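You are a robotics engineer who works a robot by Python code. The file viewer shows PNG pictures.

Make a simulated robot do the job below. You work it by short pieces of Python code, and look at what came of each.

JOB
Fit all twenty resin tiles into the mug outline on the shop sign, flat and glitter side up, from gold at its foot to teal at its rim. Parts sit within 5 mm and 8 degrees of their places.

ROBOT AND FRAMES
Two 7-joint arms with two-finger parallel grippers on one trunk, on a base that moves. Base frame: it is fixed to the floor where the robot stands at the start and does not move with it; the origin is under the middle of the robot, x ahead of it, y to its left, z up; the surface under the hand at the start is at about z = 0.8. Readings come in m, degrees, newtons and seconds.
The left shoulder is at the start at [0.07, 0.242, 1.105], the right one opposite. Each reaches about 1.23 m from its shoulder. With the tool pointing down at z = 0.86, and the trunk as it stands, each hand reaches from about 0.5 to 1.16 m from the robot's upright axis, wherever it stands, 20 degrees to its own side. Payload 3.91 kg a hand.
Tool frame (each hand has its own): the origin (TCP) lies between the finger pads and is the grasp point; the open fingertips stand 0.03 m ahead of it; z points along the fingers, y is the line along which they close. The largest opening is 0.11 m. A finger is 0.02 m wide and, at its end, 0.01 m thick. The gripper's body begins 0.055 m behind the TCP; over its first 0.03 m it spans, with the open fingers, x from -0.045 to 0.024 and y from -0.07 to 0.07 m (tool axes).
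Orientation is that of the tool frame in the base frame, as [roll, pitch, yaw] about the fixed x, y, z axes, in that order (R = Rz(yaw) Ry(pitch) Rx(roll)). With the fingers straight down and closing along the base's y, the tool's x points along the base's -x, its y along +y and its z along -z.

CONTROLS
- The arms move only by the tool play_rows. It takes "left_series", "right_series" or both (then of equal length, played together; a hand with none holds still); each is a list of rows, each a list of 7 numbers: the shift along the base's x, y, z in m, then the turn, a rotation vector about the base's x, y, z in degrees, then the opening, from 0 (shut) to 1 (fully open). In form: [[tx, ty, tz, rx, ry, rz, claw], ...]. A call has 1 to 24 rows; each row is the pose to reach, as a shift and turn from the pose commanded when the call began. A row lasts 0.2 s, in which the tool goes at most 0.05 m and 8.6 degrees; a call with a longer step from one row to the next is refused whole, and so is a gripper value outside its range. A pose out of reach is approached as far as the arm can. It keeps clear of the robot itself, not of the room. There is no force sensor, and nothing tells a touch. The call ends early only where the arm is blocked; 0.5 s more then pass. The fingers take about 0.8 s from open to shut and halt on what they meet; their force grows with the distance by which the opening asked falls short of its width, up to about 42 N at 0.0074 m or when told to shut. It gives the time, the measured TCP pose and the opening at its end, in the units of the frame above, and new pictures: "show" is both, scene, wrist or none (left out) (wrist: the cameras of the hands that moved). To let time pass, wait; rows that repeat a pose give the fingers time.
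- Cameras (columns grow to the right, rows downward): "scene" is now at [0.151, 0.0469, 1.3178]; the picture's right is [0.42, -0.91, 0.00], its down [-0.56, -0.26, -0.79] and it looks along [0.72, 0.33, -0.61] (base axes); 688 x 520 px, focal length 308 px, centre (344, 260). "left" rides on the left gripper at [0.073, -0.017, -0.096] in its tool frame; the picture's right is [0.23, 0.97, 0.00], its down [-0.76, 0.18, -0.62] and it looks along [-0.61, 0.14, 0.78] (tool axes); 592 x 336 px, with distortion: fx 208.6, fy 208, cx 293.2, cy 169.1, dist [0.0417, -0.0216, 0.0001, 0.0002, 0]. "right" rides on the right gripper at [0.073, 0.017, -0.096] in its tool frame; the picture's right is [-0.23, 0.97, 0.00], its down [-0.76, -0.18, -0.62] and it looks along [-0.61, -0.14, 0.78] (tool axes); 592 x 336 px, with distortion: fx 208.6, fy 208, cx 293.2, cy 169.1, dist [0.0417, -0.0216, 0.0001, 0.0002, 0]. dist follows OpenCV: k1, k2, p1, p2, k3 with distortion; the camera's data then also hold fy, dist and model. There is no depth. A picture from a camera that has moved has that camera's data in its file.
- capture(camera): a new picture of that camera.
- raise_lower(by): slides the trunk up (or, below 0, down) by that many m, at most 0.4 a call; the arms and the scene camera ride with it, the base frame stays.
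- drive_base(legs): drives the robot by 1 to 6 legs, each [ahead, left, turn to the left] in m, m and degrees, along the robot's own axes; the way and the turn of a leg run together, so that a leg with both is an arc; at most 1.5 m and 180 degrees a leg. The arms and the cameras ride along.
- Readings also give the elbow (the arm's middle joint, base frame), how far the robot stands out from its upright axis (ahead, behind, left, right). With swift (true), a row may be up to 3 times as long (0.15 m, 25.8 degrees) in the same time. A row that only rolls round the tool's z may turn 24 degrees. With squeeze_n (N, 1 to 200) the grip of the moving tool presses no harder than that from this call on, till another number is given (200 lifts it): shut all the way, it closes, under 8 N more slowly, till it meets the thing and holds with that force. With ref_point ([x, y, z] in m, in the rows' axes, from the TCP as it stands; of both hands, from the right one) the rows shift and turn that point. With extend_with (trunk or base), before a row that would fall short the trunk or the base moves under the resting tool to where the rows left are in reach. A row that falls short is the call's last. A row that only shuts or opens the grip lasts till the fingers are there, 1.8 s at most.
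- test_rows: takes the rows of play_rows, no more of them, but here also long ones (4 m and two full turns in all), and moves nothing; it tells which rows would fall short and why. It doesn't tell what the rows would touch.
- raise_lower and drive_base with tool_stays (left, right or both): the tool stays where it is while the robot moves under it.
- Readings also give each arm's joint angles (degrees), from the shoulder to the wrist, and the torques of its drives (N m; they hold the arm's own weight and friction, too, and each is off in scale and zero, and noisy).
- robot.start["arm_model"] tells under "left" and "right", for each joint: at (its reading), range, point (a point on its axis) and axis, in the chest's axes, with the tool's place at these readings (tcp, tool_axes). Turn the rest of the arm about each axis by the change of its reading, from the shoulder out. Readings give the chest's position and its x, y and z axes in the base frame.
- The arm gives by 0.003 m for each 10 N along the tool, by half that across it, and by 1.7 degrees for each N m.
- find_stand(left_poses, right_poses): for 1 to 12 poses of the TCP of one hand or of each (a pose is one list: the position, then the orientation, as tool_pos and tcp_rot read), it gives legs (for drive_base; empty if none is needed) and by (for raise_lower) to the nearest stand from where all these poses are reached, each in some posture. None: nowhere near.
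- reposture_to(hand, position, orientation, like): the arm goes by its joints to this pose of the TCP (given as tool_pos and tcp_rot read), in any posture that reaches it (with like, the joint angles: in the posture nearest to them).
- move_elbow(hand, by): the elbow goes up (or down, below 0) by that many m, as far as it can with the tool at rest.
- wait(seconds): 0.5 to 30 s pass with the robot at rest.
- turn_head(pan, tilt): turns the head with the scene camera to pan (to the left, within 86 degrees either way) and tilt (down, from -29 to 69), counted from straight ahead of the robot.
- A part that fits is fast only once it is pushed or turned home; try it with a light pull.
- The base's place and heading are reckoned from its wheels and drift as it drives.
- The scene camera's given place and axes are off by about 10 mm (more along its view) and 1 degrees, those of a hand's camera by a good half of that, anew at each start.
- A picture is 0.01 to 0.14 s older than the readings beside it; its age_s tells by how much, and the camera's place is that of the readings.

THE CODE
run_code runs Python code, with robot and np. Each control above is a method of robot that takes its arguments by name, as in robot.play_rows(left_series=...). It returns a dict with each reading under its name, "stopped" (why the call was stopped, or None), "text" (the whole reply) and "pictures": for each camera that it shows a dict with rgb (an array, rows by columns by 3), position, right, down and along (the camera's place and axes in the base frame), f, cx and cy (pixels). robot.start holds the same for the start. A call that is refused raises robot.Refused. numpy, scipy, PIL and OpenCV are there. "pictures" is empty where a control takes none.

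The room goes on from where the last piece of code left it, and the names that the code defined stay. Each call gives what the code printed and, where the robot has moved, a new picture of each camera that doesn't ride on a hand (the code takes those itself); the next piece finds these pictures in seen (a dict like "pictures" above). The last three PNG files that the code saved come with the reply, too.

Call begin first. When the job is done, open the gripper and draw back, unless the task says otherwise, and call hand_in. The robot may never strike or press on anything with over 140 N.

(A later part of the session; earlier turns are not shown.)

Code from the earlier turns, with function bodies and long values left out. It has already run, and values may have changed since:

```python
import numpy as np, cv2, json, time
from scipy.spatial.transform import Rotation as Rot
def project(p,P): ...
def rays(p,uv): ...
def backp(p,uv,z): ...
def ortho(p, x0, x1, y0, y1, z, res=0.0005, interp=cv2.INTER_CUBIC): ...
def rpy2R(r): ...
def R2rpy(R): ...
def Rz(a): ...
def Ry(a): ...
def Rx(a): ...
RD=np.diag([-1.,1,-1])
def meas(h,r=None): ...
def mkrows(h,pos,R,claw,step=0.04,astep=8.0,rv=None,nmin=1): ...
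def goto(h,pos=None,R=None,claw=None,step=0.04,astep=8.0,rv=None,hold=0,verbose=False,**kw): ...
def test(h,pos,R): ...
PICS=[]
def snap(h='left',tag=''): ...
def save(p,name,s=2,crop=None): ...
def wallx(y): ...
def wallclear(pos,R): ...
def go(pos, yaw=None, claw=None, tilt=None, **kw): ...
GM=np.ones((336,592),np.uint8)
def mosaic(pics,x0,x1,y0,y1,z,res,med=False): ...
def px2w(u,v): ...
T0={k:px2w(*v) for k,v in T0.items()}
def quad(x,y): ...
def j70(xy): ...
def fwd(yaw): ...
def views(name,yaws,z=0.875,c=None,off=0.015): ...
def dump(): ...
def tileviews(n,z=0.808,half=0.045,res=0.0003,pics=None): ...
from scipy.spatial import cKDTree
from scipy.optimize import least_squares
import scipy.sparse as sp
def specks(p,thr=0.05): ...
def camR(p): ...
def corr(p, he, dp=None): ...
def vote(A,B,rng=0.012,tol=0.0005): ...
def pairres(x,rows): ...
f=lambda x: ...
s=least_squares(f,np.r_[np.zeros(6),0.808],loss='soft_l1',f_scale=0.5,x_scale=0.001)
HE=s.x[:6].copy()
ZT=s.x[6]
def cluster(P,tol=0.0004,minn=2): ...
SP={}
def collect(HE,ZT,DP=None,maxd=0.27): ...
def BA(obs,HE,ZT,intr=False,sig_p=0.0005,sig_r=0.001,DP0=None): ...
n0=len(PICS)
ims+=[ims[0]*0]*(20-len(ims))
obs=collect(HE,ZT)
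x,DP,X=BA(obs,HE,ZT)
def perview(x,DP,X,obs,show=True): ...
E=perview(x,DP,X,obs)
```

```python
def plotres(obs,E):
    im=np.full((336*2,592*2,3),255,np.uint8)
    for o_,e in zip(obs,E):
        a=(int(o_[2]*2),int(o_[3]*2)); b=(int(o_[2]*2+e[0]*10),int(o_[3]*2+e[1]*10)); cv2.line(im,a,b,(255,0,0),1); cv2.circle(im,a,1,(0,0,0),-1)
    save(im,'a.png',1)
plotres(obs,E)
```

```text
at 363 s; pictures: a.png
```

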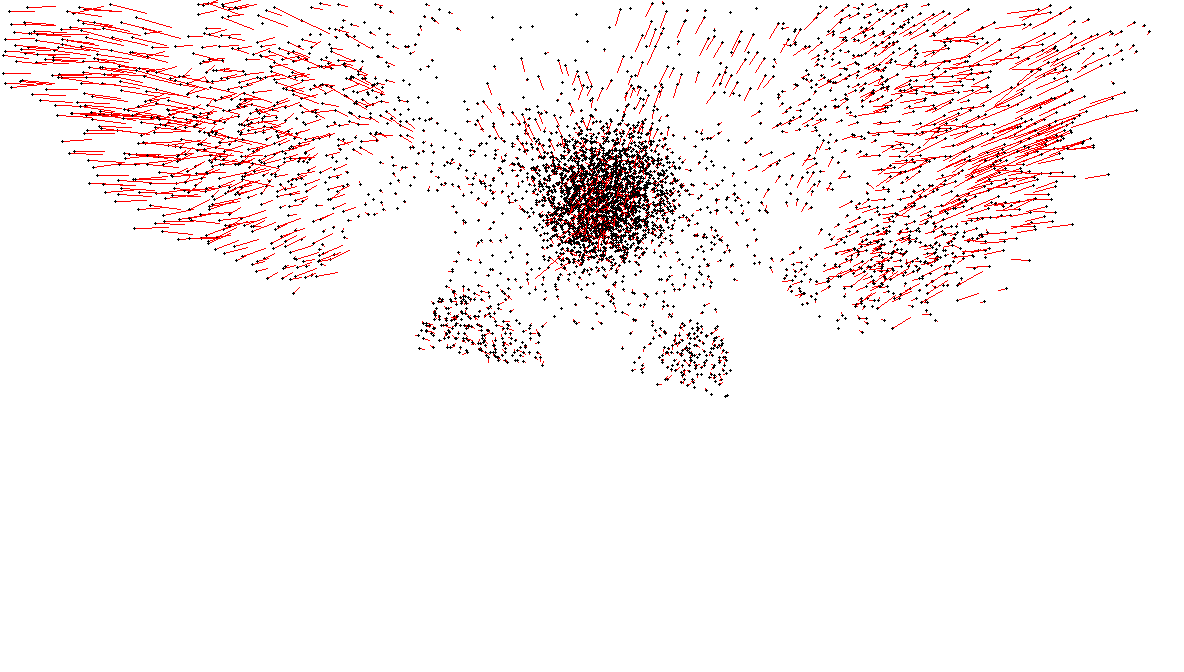

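```python
def corr(p,he,dp=None):
    Rn=camR(p); U,_,Vt=np.linalg.svd(Rn); Rn=U@Vt
    R=Rn@Rot.from_rotvec(he[:3]).as_matrix(); pos=p['position']+Rn@he[3:6]
    if dp is not None:
        Rd=Rot.from_rotvec(dp[:3]).as_matrix(); R=Rd@R; pos=p['tp']+Rd@(pos-p['tp'])+dp[3:]
    q=dict(p); q['position']=pos; q['right'],q['down'],q['along']=R.T
    if len(he)>6: q.update(intr(p,he))
    return q
def intr(p,he): return dict(f=p['f']*(1+he[6]),fy=p['fy']*(1+he[6]+he[7]),cx=p['cx']+he[8]*1000,cy=p['cy']+he[9]*1000,dist=p['dist']+he[10:15])
def BA(obs,HE,ZT,sig_p=0.0005,sig_r=0.001,DP0=None,X0=None,its=8):
    X0=np.vstack([SP[n] for n in T0]) if X0 is None else X0; N=len(X0); M=len(PICS); G=18
    vi=obs[:,0].astype(int); pi=obs[:,1].astype(int)
    Rn=[]
    for p in PICS:
        U,_,Vt=np.linalg.svd(camR(p)); Rn.append(U@Vt)
    Rn=np.array(Rn); Cn=np.array([p['position'] for p in PICS]); Tp=np.array([p['tp'] for p in PICS]); p0=PICS[0]
    sg=np.r_[[0.02]*3,[0.01]*3,0.02,0.003,0.003,0.003,0.05,0.03,0.002,0.002,0.005]
    def res(x):
        he=x[:15]; z=x[15]; tl=x[16:18]; dp=x[G:G+6*M].reshape(M,6); X=x[G+6*M:].reshape(N,2)
        R=Rn@Rot.from_rotvec(he[:3]).as_matrix(); C=Cn+Rn@he[3:6]
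        Rd=Rot.from_rotvec(dp[:,:3]).as_matrix(); R=Rd@R; C=Tp+np.einsum('nij,nj->ni',Rd,C-Tp)+dp[:,3:]
        P=np.c_[X,z+(X-[0.75,0.33])@tl][pi]; d=np.einsum('nji,nj->ni',R[vi],P-C[vi])
        cam=dict(position=np.zeros(3),right=np.eye(3)[0],down=np.eye(3)[1],along=np.eye(3)[2],**intr(p0,he))
        e=(project(cam,d)-obs[:,2:])/0.2
        e=e/np.sqrt(np.sqrt(1+(e**2).sum(1,keepdims=True)/4))
        return np.r_[e.ravel(),(dp/np.r_[[sig_r]*3,[sig_p]*3]).ravel(),((X-X0)/0.02).ravel(),he/sg,tl/0.01]
    x=np.r_[HE,np.zeros(15-len(HE)),ZT,0,0,np.zeros(6*M) if DP0 is None else DP0.ravel(),X0.ravel()]
    no=len(obs); nx=len(x)
    for it in range(its):
        r0=res(x); I=[];J=[];V=[]; h=1e-7
        for k in range(G):
            y=x.copy(); y[k]+=h; g=(res(y)-r0)/h; nz=np.nonzero(g)[0]; I.append(nz);J.append(np.full(len(nz),k));V.append(g[nz])
        for k in range(6):
            y=x.copy(); y[G+k:G+6*M:6]+=h; g=(res(y)-r0)/h
            I.append(np.arange(2*no));J.append(G+6*np.repeat(vi,2)+k);V.append(g[:2*no])
            ii=2*no+np.arange(M)*6+k; I.append(ii);J.append(G+6*np.arange(M)+k);V.append(g[ii])
        for k in range(2):
            y=x.copy(); y[G+6*M+k::2]+=h; g=(res(y)-r0)/h
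            I.append(np.arange(2*no));J.append(G+6*M+2*np.repeat(pi,2)+k);V.append(g[:2*no])
            ii=2*no+6*M+np.arange(N)*2+k; I.append(ii);J.append(G+6*M+2*np.arange(N)+k);V.append(g[ii])
        Jm=sp.csr_matrix((np.concatenate(V),(np.concatenate(I),np.concatenate(J))),shape=(len(r0),nx))
        H=(Jm.T@Jm).toarray(); dx=np.linalg.solve(H,-Jm.T@r0); x=x+dx*(0.7 if it>1 else 0.5)
    cov=np.sqrt(np.diag(np.linalg.inv(H))[:G])
    r0=res(x); dp=x[G:G+6*M].reshape(M,6); u=np.unique(vi)
    print('he',np.round(np.degrees(x[:3]),3),np.round(x[3:6]*1000,2),'intr',np.round(x[6:15],4),'z',x[15],'tilt',x[16:18]); print('sd',np.round(cov*1000,3))
    print('px rms',np.std(r0[:2*no])*0.2,'dp std deg',np.round(np.degrees(dp[u,:3].std(0)),3),'mm',np.round(dp[u,3:].std(0)*1000,2))
    return x[:15],x[15],x[16:18],dp,x[G+6*M:].reshape(N,2)
def setSP(X):
    o=0
    for n in T0:
        k=len(SP[n]); SP[n]=X[o:o+k].copy(); o+=k
def resid(HE,ZT,TL,DP,X,obs):
    E=np.zeros((len(obs),2))
    for i in np.unique(obs[:,0]).astype(int):
        k=obs[:,0]==i; P=X[obs[k,1].astype(int)]; P=np.c_[P,ZT+(P-[0.75,0.33])@TL]
        E[k]=project(corr(PICS[i],HE,DP[i]),P)-obs[k,2:]
    return E
HE,ZT,TL,DP,X=BA(obs,HE,ZT,its=12); setSP(X)
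obs=collect(HE,ZT); print(len(obs),len(np.unique(obs[:,0])))
HE,ZT,TL,DP,X=BA(obs,HE,ZT,DP0=DP); setSP(X)
E=resid(HE,ZT,TL,DP,X,obs); obs=obs[np.linalg.norm(E,axis=1)<0.8]; print(len(obs))
HE,ZT,TL,DP,X=BA(obs,HE,ZT,DP0=DP,sig_p=0.0004,sig_r=0.0007); setSP(X)
E=resid(HE,ZT,TL,DP,X,obs); plotres(obs,E)
```

```text
he [-0.585  0.399 -0.127] [ -5.49   4.48 -13.63] intr [ 0.0062 -0.0001 -0.0004  0.0006  0.0015 -0.0012  0.0003  0.0002  0.0002] z 0.8128466815394462 tilt [ 2.29824817e-05 -3.45273018e-05]
sd [1.436 0.399 0.222 0.081 0.4   0.521 1.789 0.995 0.092 0.387 0.741 0.587
 0.135 0.102 0.142 0.44  0.271 0.182]
px rms 0.11948710138150265 dp std deg [0.022 0.017 0.041] mm [0.55 0.58 0.52]
5387 121
he [-0.539  0.421 -0.115] [ -5.56   4.62 -13.83] intr [ 0.005   0.0005 -0.0004  0.0002  0.0019 -0.0013  0.0003  0.0002  0.0002] z 0.8134602074934033 tilt [-8.25389625e-05  8.73566791e-05]
sd [1.312 0.347 0.214 0.077 0.322 0.447 1.654 0.852 0.08  0.356 0.692 0.541
 0.123 0.083 0.129 0.33  0.256 0.175]
px rms 0.12197402896410647 dp std deg [0.023 0.019 0.04 ] mm [0.54 0.58 0.55]
5379
he [-0.546  0.418 -0.115] [ -5.55   4.58 -13.83] intr [ 0.0049  0.0006 -0.0004  0.0002  0.0017 -0.0012  0.0003  0.0001  0.0002] z 0.8134631863579869 tilt [-1.49016634e-04  9.36363059e-05]
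sd [1.157 0.313 0.172 0.068 0.268 0.383 1.459 0.742 0.077 0.318 0.659 0.519
 0.113 0.08  0.125 0.265 0.215 0.145]
px rms 0.12182183340712482 dp std deg [0.016 0.014 0.033] mm [0.54 0.58 0.53]
at 363 s; pictures: a.png
```

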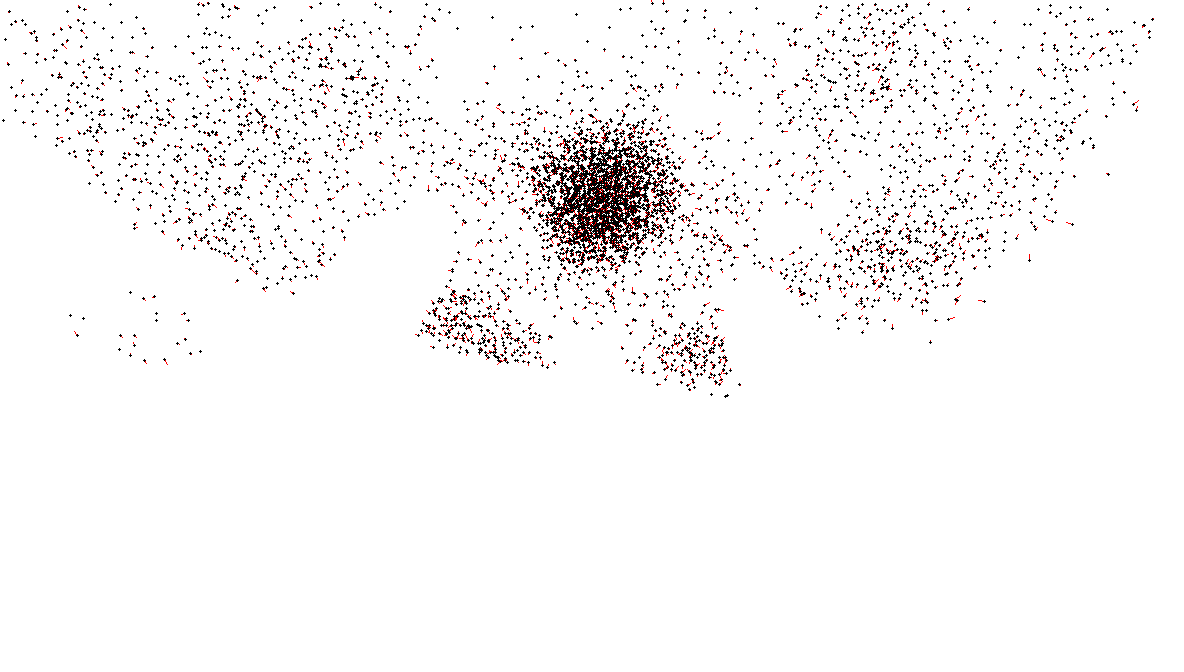

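```python
CP=[corr(p,HE,DP[i]) for i,p in enumerate(PICS)]
seen_v=set(obs[:,0].astype(int))
p=PICS[30]; 
# camera in the tool frame (mean over views)
Rtc=Rot.from_matrix([p['tR'].T@camR(corr(p,HE)) for p in PICS]).mean().as_matrix()
ptc=np.mean([p['tR'].T@(corr(p,HE)['position']-p['tp']) for p in PICS],0)
print(ptc,Rtc, np.std([p['tR'].T@(corr(p,HE)['position']-p['tp']) for p in PICS],0))
CT=dict(position=ptc,right=Rtc[:,0],down=Rtc[:,1],along=Rtc[:,2],**intr(PICS[0],HE))
def draw(p,cam,polys,s=4,crop=(140,60,460,220),col=(0,255,0)):
    a=p['rgb'][crop[1]:crop[3],crop[0]:crop[2]]; a=cv2.resize(a,None,fx=s,fy=s,interpolation=cv2.INTER_CUBIC)
    for P in polys:
        u=(project(cam,P)-crop[:2]+0.5)*s-0.5
        cv2.polylines(a,[np.round(u*16).astype(np.int32)],True,col,1,cv2.LINE_AA,4)
    return a
def fing(w): return [np.array([[-0.01,sg*w/2,0.03],[0.01,sg*w/2,0.03],[0.01,sg*(w/2+0.01),0.03],[0.01,sg*w/2,0.03],[0.01,sg*w/2,-0.02],[-0.01,sg*w/2,-0.02]]) for sg in(1,-1)]
save(draw(PICS[67],CT,fing(0.11)),'a.png',1)
for n in T0: T0[n]=SP[n].mean(0)
FU={}
half=0.042;res=0.0003
for n in T0:
    c=T0[n]; v=[ortho(CP[i],c[0]-half,c[0]+half-1e-9,c[1]-half,c[1]+half-1e-9,ZT,res)[:279,:279] for i in range(len(PICS)) if PICS[i]['tag']==n]
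    FU[n]=np.median(v,0).astype(np.uint8)
names=sorted(T0,key=lambda n:('GKVBT'.index(n[0]),n))
def lab(a,t): a=a.copy(); cv2.putText(a,t,(5,20),0,0.7,(255,255,255),2); return a
save(np.vstack([np.hstack([lab(FU[n],n) for n in names[i::4]]) for i in range(4)]),'b.png',1)
```

```text
[ 0.07579084 -0.02348314 -0.10939725] [[ 0.23318918 -0.75538033 -0.61239151]
 [ 0.97242252  0.17844929  0.15016754]
 [-0.00415278 -0.63052074  0.77616129]] [0.00122099 0.00127367 0.00093636]
at 363 s; pictures: a.png, b.png
```

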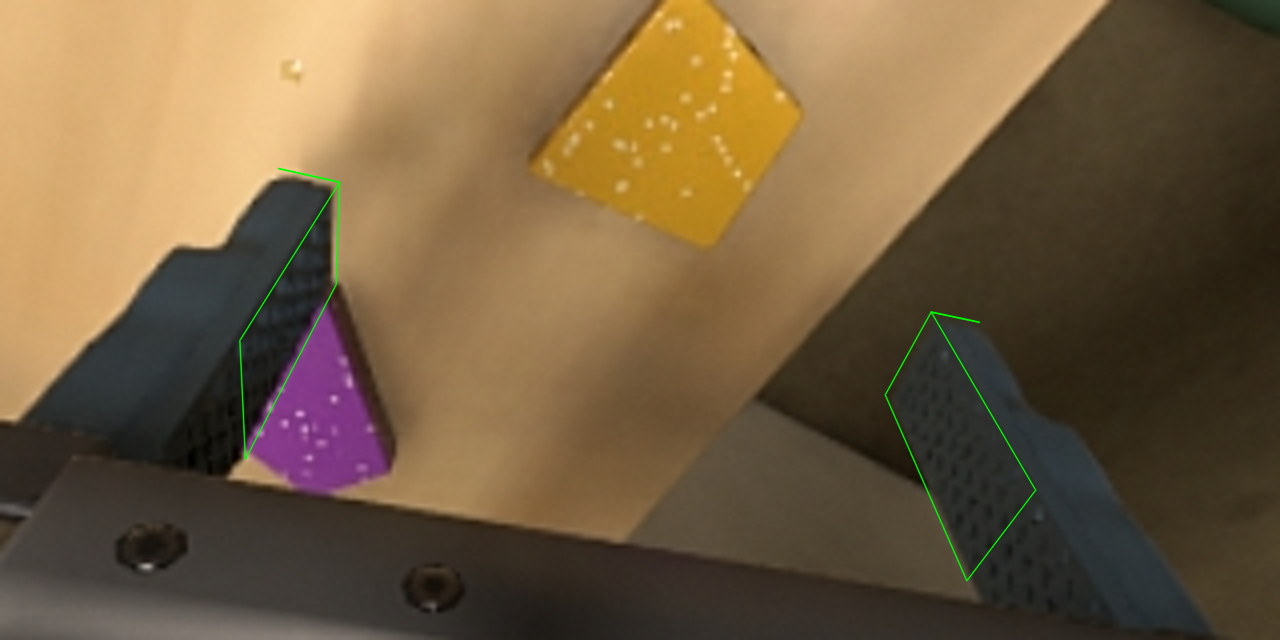

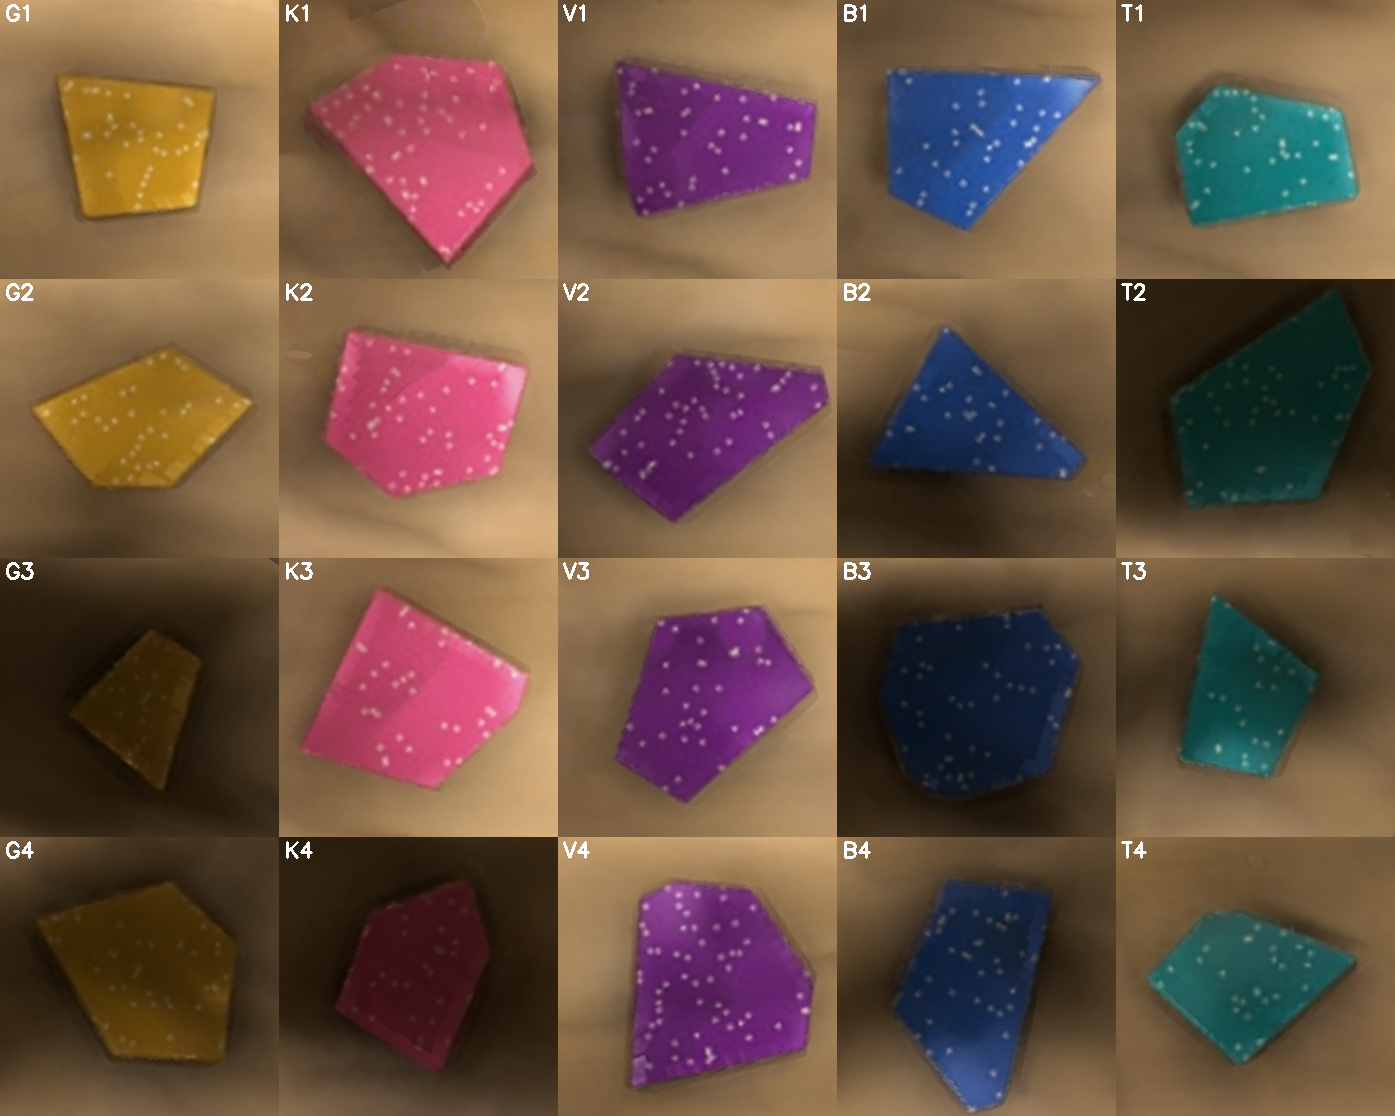

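```python
init={'G1':[(58,75),(215,90),(197,208),(82,218)],'G2':[(33,408),(171,346),(252,402),(174,487),(94,487)],'G3':[(151,629),(201,660),(163,792),(69,714)],'G4':[(37,919),(173,881),(237,942),(223,1061),(112,1057)],
'K1':[(310,104),(394,55),(499,63),(532,165),(447,262)],'K2':[(349,329),(528,367),(499,473),(394,497),(324,440)],'K3':[(381,587),(529,674),(518,710),(437,789),(301,750)],'K4':[(469,878),(490,950),(441,1072),(335,1007),(369,912)],
'V1':[(616,61),(816,103),(809,178),(637,217)],'V2':[(678,353),(822,369),(829,403),(675,522),(588,451)],'V3':[(657,619),(763,605),(815,689),(686,803),(615,760)],'V4':[(640,898),(674,880),(749,887),(814,974),(805,1048),(631,1089)],
'B1':[(887,69),(1102,76),(967,231),(888,194)],'B2':[(946,325),(1086,458),(1070,480),(871,463)],'B3':[(899,626),(1039,607),(1080,662),(1050,771),(950,800),(906,779),(880,692)],'B4':[(946,879),(1053,890),(1004,1104),(970,1112),(893,1006)],
'T1':[(1216,85),(1342,109),(1359,197),(1193,227),(1175,134)],'T2':[(1335,288),(1371,372),(1320,499),(1186,508),(1170,400)],'T3':[(1214,594),(1319,674),(1272,778),(1178,764)],'T4':[(1148,978),(1206,912),(1246,910),(1357,960),(1241,1065)]}
def area(P): return 0.5*np.sum(P[:,0]*np.roll(P[:,1],-1)-P[:,1]*np.roll(P[:,0],-1))
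def centroid(P):
    Q=np.roll(P,-1,0); c=P[:,0]*Q[:,1]-P[:,1]*Q[:,0]; return ((P+Q)*c[:,None]).sum(0)/(3*c.sum())
PG={}
for n,v in init.items():
    v=np.array(v,float)-[279*'GKVBT'.index(n[0]),279*(int(n[1])-1)]
    P=np.c_[T0[n][0]+half-v[:,1]*res,T0[n][1]+half-v[:,0]*res]
    PG[n]=P if area(P)>0 else P[::-1]
def samp(q,P):
    uv=project(q,P).astype(np.float32); sh=uv.shape[:-1]; uv=uv.reshape(sh[0],-1,2)
    im=q.get('f32')
    if im is None: im=q['f32']=q['rgb'].astype(np.float32)
    ok=(cv2.remap(q.get('mask',GM),uv[...,0],uv[...,1],cv2.INTER_NEAREST)>0)&(uv[...,0]>2)&(uv[...,1]>2)&(uv[...,0]<589)
    return cv2.remap(im,uv[...,0],uv[...,1],cv2.INTER_CUBIC).reshape(sh+(3,)),ok.reshape(sh)
def edgepts(q,a,b,z,rng=0.0018,seg=0.005,end=0.0015):
    # offsets (outward) of the colour edge along a->b, ccw polygon
    L=np.linalg.norm(b-a); t=(b-a)/L; nr=np.array([t[1],-t[0]]); m=max(1,int((L-2*end)/seg)); out=[]
    s=np.linspace(end,L-end,m*8); o=np.linspace(-rng,rng,37)
    P=a+s[:,None,None]*t+o[None,:,None]*nr; I,ok=samp(q,np.concatenate([P,np.full(P.shape[:2]+(1,),z)],-1))
    for k in range(m):
        if not ok[k*8:k*8+8].all(): continue
        pr=np.median(I[k*8:k*8+8],0); ci=pr[:5].mean(0); co=pr[-5:].mean(0); d=co-ci
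        # drop most of the grey direction: shading and sharpening live there
        g=(ci+co)/np.linalg.norm(ci+co); w=d-0.7*g*(d@g)
        if np.linalg.norm(w)<10 or ci.min()>170: continue
        f=(pr-ci)@w/(d@w); j=np.nonzero((f[:-1]<0.5)&(f[1:]>=0.5))[0]
        if len(j)!=1: continue
        j=j[0]; out.append((s[k*8:k*8+8].mean(),o[j]+(o[1]-o[0])*(0.5-f[j])/(f[j+1]-f[j]),np.linalg.norm(w)))
    return np.array(out).reshape(-1,3),t,nr
def isect(lines):
    V=[]
    for i in range(len(lines)):
        (n1,d1),(n2,d2)=lines[i-1],lines[i]; V.append(np.linalg.solve([n1,n2],[d1,d2]))
    return np.array(V)
tileidx=np.concatenate([[n]*len(SP[n]) for n in T0])
def refine(n,P,cams,z):
    lines=[];info=[]
    for i in range(len(P)):
        a,b=P[i],P[(i+1)%len(P)]; pts=[]; L=np.linalg.norm(b-a); t=(b-a)/L; nr=np.array([t[1],-t[0]])
        for q in cams:
            if (q['position'][:2]-a)@nr<-0.003: pts.append(edgepts(q,a,b,z)[0])
        pts=np.vstack(pts) if pts else np.zeros((0,3))
        if len(pts)<2: lines.append((nr,nr@a)); info.append((0,0)); continue
        A=np.c_[np.ones(len(pts)),pts[:,0]-L/2]; w=np.minimum(pts[:,2],50)/50; c=np.zeros(2)
        for it in range(10):
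            e=pts[:,1]-A@c; ww=w/(1+(e/(0.0003 if it>2 else 0.001))**2)
            c=np.linalg.solve(A.T@(A*ww[:,None])+np.diag([1e-6,1e-5]),A.T@(ww*pts[:,1]))
        n2=nr-c[1]*t; n2/=np.linalg.norm(n2); lines.append((n2,n2@((a+b)/2+c[0]*nr))); info.append((len(pts),round(np.median(abs(e))*1000,2)))
    return isect(lines),info
for n in names:
    vs=[i for i in set(obs[tileidx[obs[:,1].astype(int)]==n,0].astype(int)) if np.linalg.norm(CP[i]['position']-np.r_[T0[n],ZT])<0.25]
    for it in range(3): PG[n],info=refine(n,PG[n],[CP[i] for i in vs],ZT)
    P=PG[n]; print(n,round(area(P)*1e6),np.round(np.linalg.norm(np.roll(P,-1,0)-P,axis=1)*1000,1),info)
def ov(n):
    a=FU[n].astype(float); a=np.clip(a*min(2.5,130/a.mean()),0,255).astype(np.uint8); a=lab(a,n)
    u=np.c_[(T0[n][1]+half-PG[n][:,1])/res,(T0[n][0]+half-PG[n][:,0])/res]
    cv2.polylines(a,[np.round(u*16).astype(np.int32)],True,(0,255,0),1,cv2.LINE_AA,4); return a
save(np.vstack([np.hstack([ov(n) for n in names[i::4]]) for i in range(4)]),'b.png',1.2)
print(sum(area(P) for P in PG.values())*1e6)
```

```text
G1 1532 [33.2 34.7 47.  43.5] [(47, np.float64(0.07)), (16, np.float64(0.11)), (33, np.float64(0.07)), (65, np.float64(0.08))]
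G2 1643 [22.3 35.3 29.3 45.6 30.5] [(13, np.float64(0.21)), (30, np.float64(0.13)), (30, np.float64(0.11)), (39, np.float64(0.13)), (13, np.float64(0.11))]
G3 972 [36.2 40.7 17.  35.7] [(20, np.float64(0.12)), (44, np.float64(0.17)), (5, np.float64(0.07)), (15, np.float64(0.1))]
G4 2151 [32.5 35.  26.4 41.9 46.3] [(18, np.float64(0.06)), (46, np.float64(0.11)), (32, np.float64(0.12)), (39, np.float64(0.13)), (40, np.float64(0.08))]
K1 2365 [39.  31.2 30.6 30.2 61.8] [(14, np.float64(0.07)), (25, np.float64(0.1)), (36, np.float64(0.09)), (39, np.float64(0.07)), (33, np.float64(0.07))]
K2 2135 [26.4 32.6 32.7 55.1 33.8] [(20, np.float64(0.1)), (16, np.float64(0.07)), (28, np.float64(0.07)), (65, np.float64(0.07)), (43, np.float64(0.05))]
K3 2337 [41.6 34.8 10.8 52.1 53.9] [(58, np.float64(0.05)), (36, np.float64(0.09)), (8, np.float64(0.12)), (85, np.float64(0.07)), (124, np.float64(0.05))]
K4 1619 [30.3 36.4 39.  22.7 30.6] [(20, np.float64(0.14)), (16, np.float64(0.11)), (34, np.float64(0.16)), (12, np.float64(0.04)), (15, np.float64(0.14))]
V1 1942 [54.5 21.9 61.4 47.1] [(30, np.float64(0.08)), (4, np.float64(0.09)), (55, np.float64(0.1)), (51, np.float64(0.18))]
V2 2011 [33.7 59.3  8.9 44.  39.7] [(18, np.float64(0.16)), (22, np.float64(0.04)), (3, np.float64(0.06)), (24, np.float64(0.05)), (28, np.float64(0.1))]
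V3 2134 [24.7 51.9 28.8 31.3 44. ] [(16, np.float64(0.06)), (36, np.float64(0.16)), (27, np.float64(0.07)), (24, np.float64(0.1)), (35, np.float64(0.07))]
V4 2553 [53.1 21.1 32.5 23.5 10.5 57.1] [(37, np.float64(0.14)), (6, np.float64(0.05)), (25, np.float64(0.08)), (17, np.float64(0.05)), (5, np.float64(0.1)), (25, np.float64(0.14))]
B1 1926 [25.4 60.8 63.5 37.4] [(32, np.float64(0.08)), (51, np.float64(0.13)), (95, np.float64(0.09)), (48, np.float64(0.06))]
B2 1527 [60.   7.9 57.7 47.6] [(33, np.float64(0.07)), (6, np.float64(0.11)), (86, np.float64(0.08)), (61, np.float64(0.09))]
B3 2540 [26.6 14.9 29.9 34.7 19.3 41.8 20.6] [(26, np.float64(0.07)), (14, np.float64(0.13)), (31, np.float64(0.1)), (24, np.float64(0.15)), (15, np.float64(0.13)), (35, np.float64(0.06)), (21, np.float64(0.07))]
B4 2061 [37.9 10.4 64.4 31.9 41.9] [(11, np.float64(0.04)), (3, np.float64(0.07)), (71, np.float64(0.09)), (33, np.float64(0.13)), (28, np.float64(0.05))]
T1 1684 [27.9 50.2 26.1 38.3 19.4] [(22, np.float64(0.07)), (31, np.float64(0.09)), (14, np.float64(0.11)), (55, np.float64(0.1)), (30, np.float64(0.09))]
T2 2467 [32.5 39.  40.7 26.7 59.4] [(20, np.float64(0.08)), (21, np.float64(0.11)), (48, np.float64(0.07)), (20, np.float64(0.07)), (52, np.float64(0.16))]
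T3 1369 [27.9 33.9 39.8 50.8] [(25, np.float64(0.13)), (35, np.float64(0.11)), (30, np.float64(0.06)), (47, np.float64(0.06))]
T4 1540 [47.6 36.9 11.  26.5 37.6] [(8, np.float64(0.03)), (12, np.float64(0.1)), (3, np.float64(0.06)), (16, np.float64(0.11)), (12, np.float64(0.03))]
38508.02394568761
at 363 s; pictures: b.png
```

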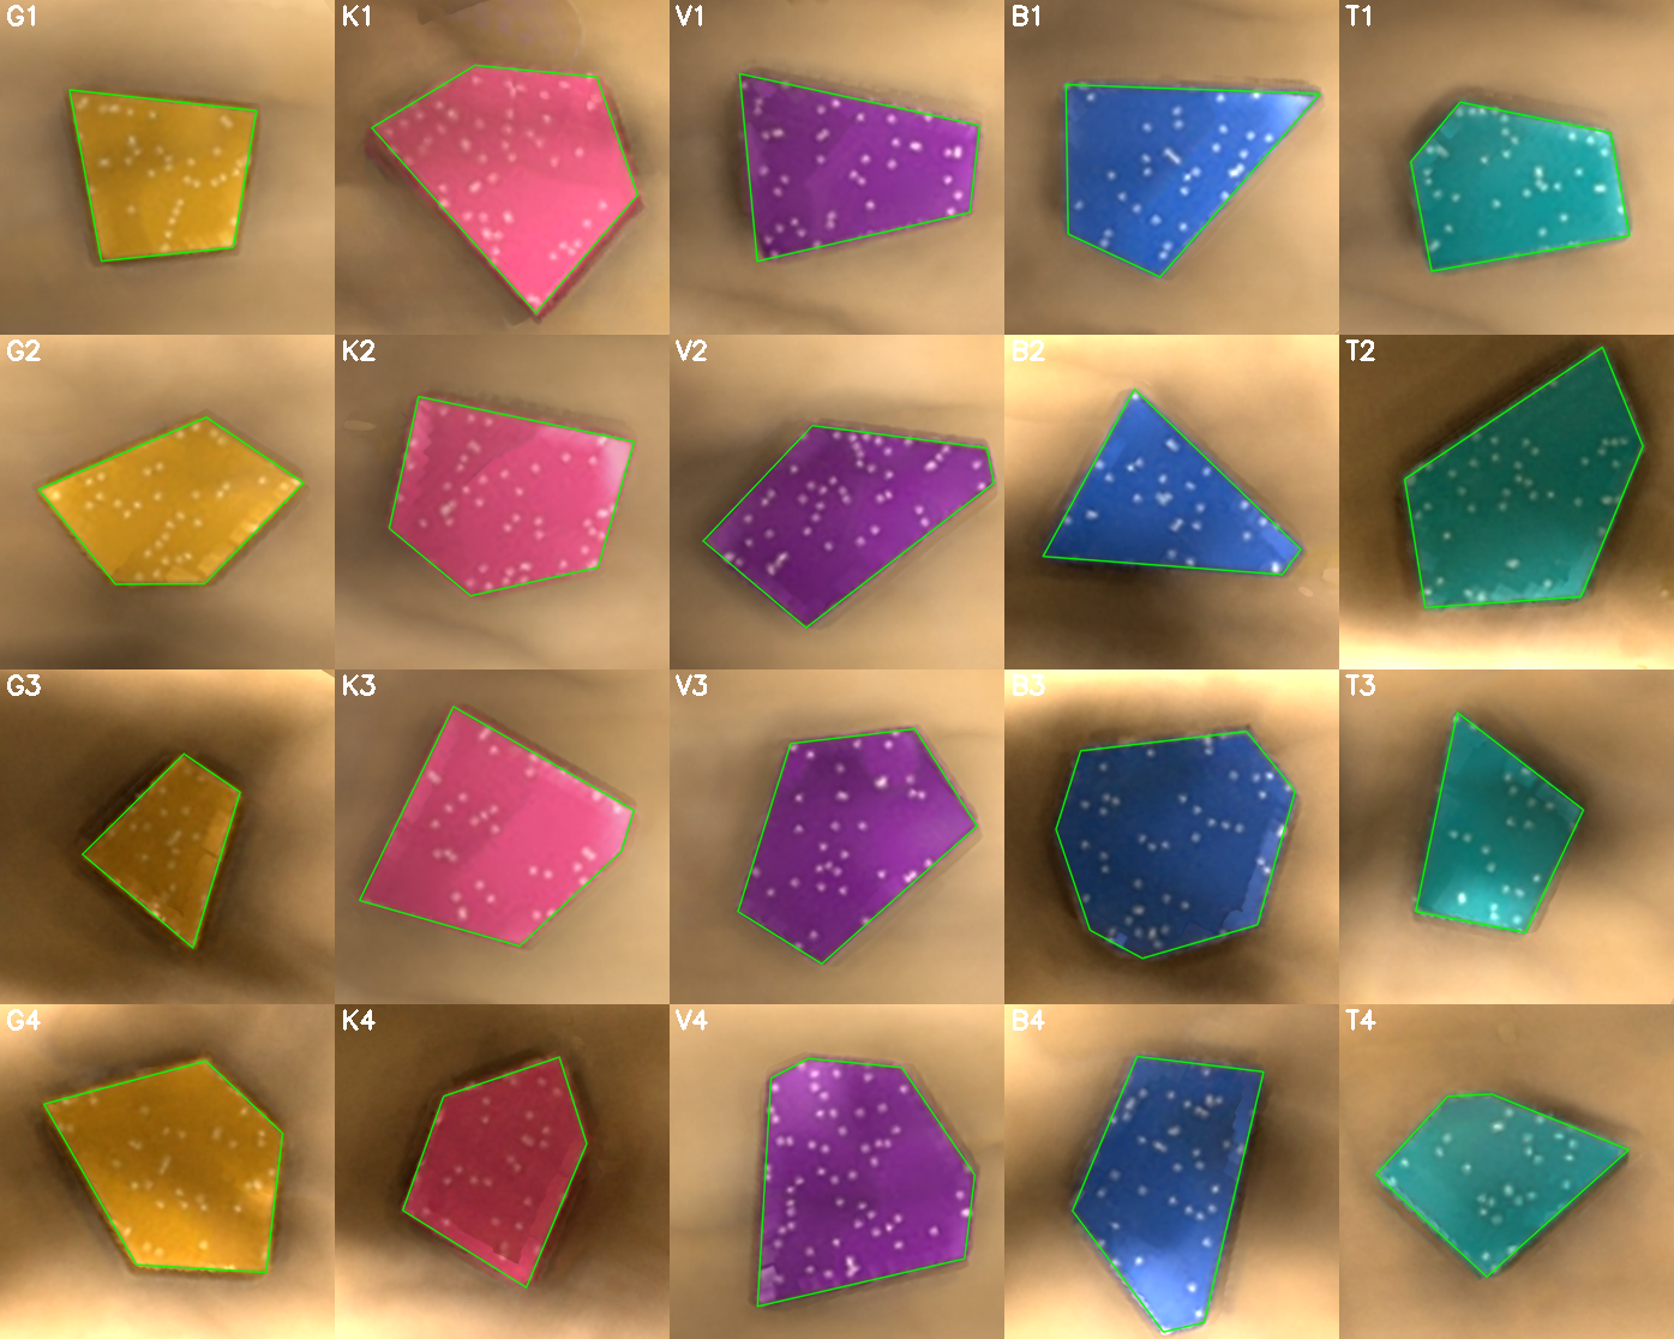

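```python
sv=[CP[i] for i in range(len(PICS)) if PICS[i]['tag'] in('sign','grid') and 0.15<PICS[i]['tp'][1]<0.5 and PICS[i]['tp'][0]>0.65]
def stack(cams,x0,x1,y0,y1,z,res,maxd=0.25):
    xs=np.arange(x1,x0,-res); ys=np.arange(y1,y0,-res); X,Y=np.meshgrid(xs,ys,indexing='ij'); P=np.stack([X,Y,np.full_like(X,z)],-1); out=[]
    for q in cams:
        I,ok=samp(q,P); d=P-q['position']; ok&=(np.linalg.norm(d,axis=-1)<maxd)&(d@q['along']>0.5*np.linalg.norm(d,axis=-1)); I[~ok]=np.nan; out.append(I)
    return np.array(out)
import warnings; warnings.filterwarnings('ignore')
def sweep(cams,box,zs,res=0.0006):
    out=[]
    for z in zs:
        st=stack(cams,*box,z,res); g=np.log(st.mean(-1)+10); H=[]
        for a in g:
            if np.isnan(a).mean()>0.0: continue
            h=cv2.GaussianBlur(a,(0,0),1)-cv2.GaussianBlur(a,(0,0),5); H.append(h/h.std())
        out.append(np.var(np.mean(H,0)))
    return np.round(out,3),len(H)
zs=np.arange(0.810,0.830,0.001)
for nm,box in [('text',(0.64,0.68,0.30,0.37)),('text2',(0.645,0.685,0.2,0.26)),('handle',(0.80,0.85,0.15,0.19)),('bottom',(0.688,0.71,0.29,0.35)),('left',(0.82,0.87,0.41,0.44)),('in',(0.78,0.83,0.3,0.35))]:
    v,k=sweep(sv,box,zs); print(nm,k,zs[v.argmax()].round(4),v)
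st=stack(sv,0.67,0.96,0.14,0.47,0.821,0.0003,0.22); save(np.nan_to_num(np.nanmedian(st,0)).clip(0,255).astype(np.uint8),'a.png',1.2)
```

```text
text 3 0.821 [0.19  0.202 0.226 0.263 0.316 0.381 0.46  0.554 0.666 0.786 0.883 0.923
 0.891 0.794 0.694 0.603 0.519 0.444 0.382 0.337]
text2 4 0.822 [0.528 0.558 0.592 0.618 0.656 0.694 0.723 0.742 0.758 0.569 0.668 0.75
 0.763 0.704 0.616 0.53  0.454 0.395 0.353 0.317]
handle 3 0.81 [1.    1.    0.476 0.471 0.466 0.464 0.467 0.476 0.493 0.519 0.554 0.598
 0.649 0.703 0.758 0.81  0.856 0.891 0.841 0.797]
bottom 6 0.827 [0.109 0.096 0.085 0.078 0.075 0.078 0.091 0.086 0.143 0.213 0.287 0.36
 0.435 0.514 0.597 0.679 0.742 0.764 0.736 0.641]
left 9 0.827 [0.084 0.086 0.086 0.088 0.114 0.12  0.12  0.117 0.097 0.12  0.166 0.234
 0.316 0.404 0.492 0.572 0.624 0.627 0.579 0.463]
in 1 0.821 [0.441 0.278 0.277 0.28  0.285 0.34  0.353 0.383 0.441 0.625 0.685 1.
 1.    1.    1.    1.    1.    1.    1.    1.   ]
at 363 s; pictures: a.png
```

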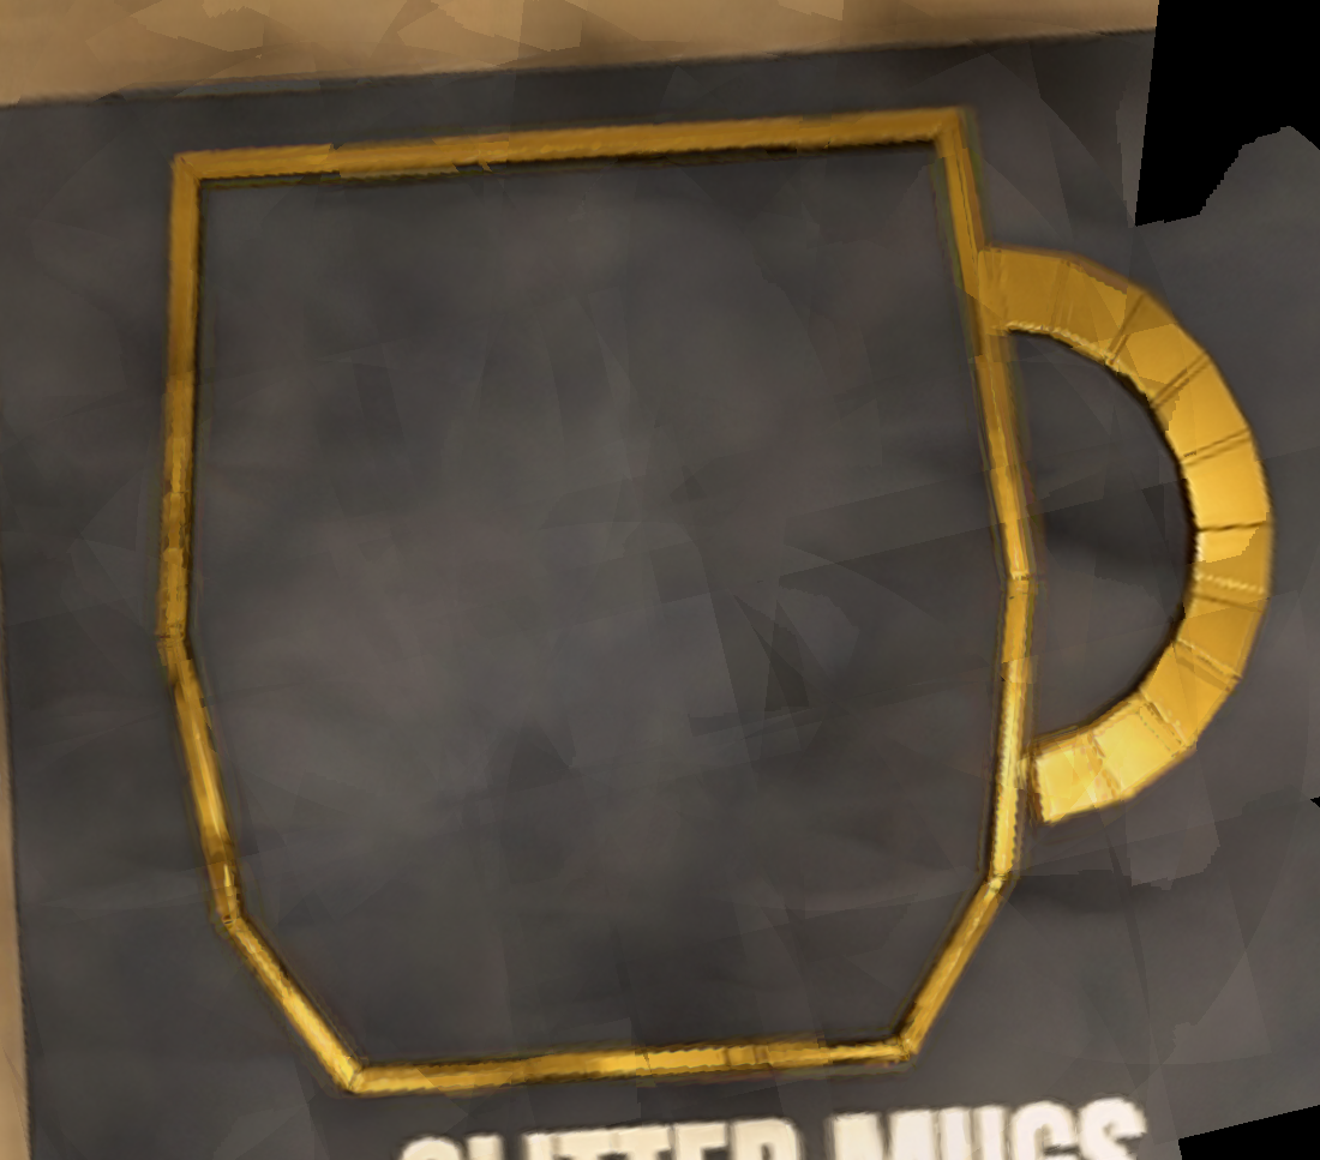

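```python
ZO=0.8268
v=np.array([(200,178),(936,141),(1003,580),(986,872),(893,1035),(364,1066),(243,912),(188,635)],float)/1.2
OUT=np.c_[0.96-v[:,1]*0.0003,0.47-v[:,0]*0.0003]
if area(OUT)<0: OUT=OUT[::-1]
def plines(P):
    t=np.roll(P,-1,0)-P; t/=np.linalg.norm(t,axis=1,keepdims=True); n=np.c_[t[:,1],-t[:,0]]; return n,(n*P).sum(1)
def offset(P,d):
    n,c=plines(P); return isect(list(zip(n,c+d)))
W=0.007
svi=[i for i in range(len(PICS)) if PICS[i]['tag']=='sign']
SDP={i:DP[i].copy() for i in svi}
def outline_obs(q,OUT,W,z,rng):
    O=offset(OUT,W); out=[]
    for k in range(8):
        for side in(0,1):
            a,b=(OUT[(k+1)%8],OUT[k]) if side==0 else (O[k],O[(k+1)%8])
            t=(b-a)/np.linalg.norm(b-a); nr=np.array([t[1],-t[0]])
            if (q['position'][:2]-a)@nr>-0.004: continue
            e,t,nr=edgepts(q,a,b,z,rng=rng,seg=0.008,end=0.004)
            for s_,o_,w in e:
                P=np.r_[a+s_*t+o_*nr,z]; d=P-q['position']
                if side==1 and P[1]<0.25 and 0.76<P[0]<0.91: continue
                if w>25 and np.linalg.norm(d)<0.24 and d@q['along']>0.55*np.linalg.norm(d): out.append((k,side,*project(q,P)))
    return np.array(out).reshape(-1,4)
for it in range(4):
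    OO={i:outline_obs(corr(PICS[i],HE,SDP[i]),OUT,W,ZO,0.003 if it<2 else 0.002) for i in svi}
    RY={i:rays(corr(PICS[i],HE),OO[i][:,2:]) for i in svi}; C0={i:corr(PICS[i],HE)['position'] for i in svi}
    def f(x):
        P=x[:16].reshape(8,2); n,c=plines(P); w,z=x[16:18]; dp=x[18:].reshape(-1,4); R=[]
        for j,i in enumerate(svi):
            C=C0[i]+dp[j,1:]; d=RY[i]@Rz(np.degrees(dp[j,0])).T; Q=C[:2]+d[:,:2]*((z-C[2])/d[:,2:]); k=OO[i][:,0].astype(int)
            R.append(((Q*n[k]).sum(1)-c[k]-w*OO[i][:,1])/0.00025)
        return np.r_[np.concatenate(R),(dp/[0.0008,0.00055,0.00055,0.00055]).ravel()]
    s=least_squares(f,np.r_[OUT.ravel(),W,ZO,np.array([SDP[i][2:] for i in svi]).ravel()],loss='soft_l1',x_scale=0.001)
    OUT=s.x[:16].reshape(8,2); W,ZO=s.x[16:18]
    for j,i in enumerate(svi):
        d=s.x[18:].reshape(-1,4)[j]; SDP[i]=np.r_[0,0,d]; q=corr(PICS[i],HE,SDP[i]); SDP[i][3:]+=C0[i]+d[1:]-q['position']
    print(len(s.fun),np.median(abs(s.fun))*0.25,W,ZO,area(OUT)*1e6, s.x[18:].reshape(-1,4).std(0))
print(OUT, np.linalg.norm(np.roll(OUT,-1,0)-OUT,axis=1))
sv=[corr(PICS[i],HE,SDP[i]) for i in svi]
st=stack(sv,0.67,0.96,0.14,0.47,ZO,0.0003,0.22); a=np.nan_to_num(np.nanmedian(st,0)).clip(0,255).astype(np.uint8)
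for P in (OUT,offset(OUT,W)):
    cv2.polylines(a,[np.round(np.c_[(0.47-P[:,1]),(0.96-P[:,0])]/0.0003*16).astype(np.int32)],True,(0,255,0),1,cv2.LINE_AA,4)
save(a,'a.png',1.2)
# side faces of tiles: vertical profiles
prof=[]
for n in names:
    if n[0]=='G': continue
    for i in set(obs[tileidx[obs[:,1].astype(int)]==n,0].astype(int)):
        q=CP[i]; P=PG[n]; nn,cc=plines(P)
        for k in range(len(P)):
            a,b=P[k],P[(k+1)%len(P)]; dd=q['position'][:2]@nn[k]-cc[k]
            if dd>0.09 and np.linalg.norm(b-a)>0.03 and np.linalg.norm(q['position'][:2]-a)<0.17:
                zz=np.linspace(ZT+0.004,ZT-0.014,181); s_=np.linspace(0.2,0.8,40)
                Q=np.concatenate([np.broadcast_to(a+s_[None,:,None]*(b-a),(181,40,2)),np.broadcast_to(zz[:,None,None],(181,40,1))],-1)
                I,ok=samp(q,Q)
                if ok.all(): prof.append(np.repeat(I.mean(1)[:,None],20,1))
a=np.hstack(prof[:60]).clip(0,255).astype(np.uint8); a=cv2.resize(a,None,fx=1,fy=3)
for z in (0,4,6,8,10): cv2.line(a,(0,(40+z*10)*3+1),(a.shape[1],(40+z*10)*3+1),(0,255,0),1)
save(a,'b.png',1)
```

```text
667 0.06559179041753897 0.006010451310321406 0.8272084896405288 41976.192697957384 [0.00039051 0.00048903 0.00048486 0.00033244]
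740 0.05651897455840292 0.006029125713048183 0.8271395615668077 41809.78448177872 [0.00036026 0.00064303 0.00050453 0.00036651]
737 0.052569762004200764 0.006039491612882014 0.827113292152683 41800.64337129544 [0.00037946 0.00068309 0.0005018  0.00037114]
737 0.052256925195117224 0.0060581451122547186 0.8270920808802056 41791.88637998722 [0.00038351 0.00069222 0.00050337 0.0003663 ]
[[0.80160337 0.42270878]
 [0.73217264 0.40870511]
 [0.69312696 0.38006315]
 [0.70076038 0.24754816]
 [0.74235709 0.22378161]
 [0.81348231 0.21780283]
 [0.92346073 0.23446348]
 [0.91285729 0.4192598 ]] [0.07082887 0.04842444 0.13273467 0.04790757 0.07137607 0.11123322
 0.18510028 0.11130737]
at 363 s; pictures: a.png, b.png
```

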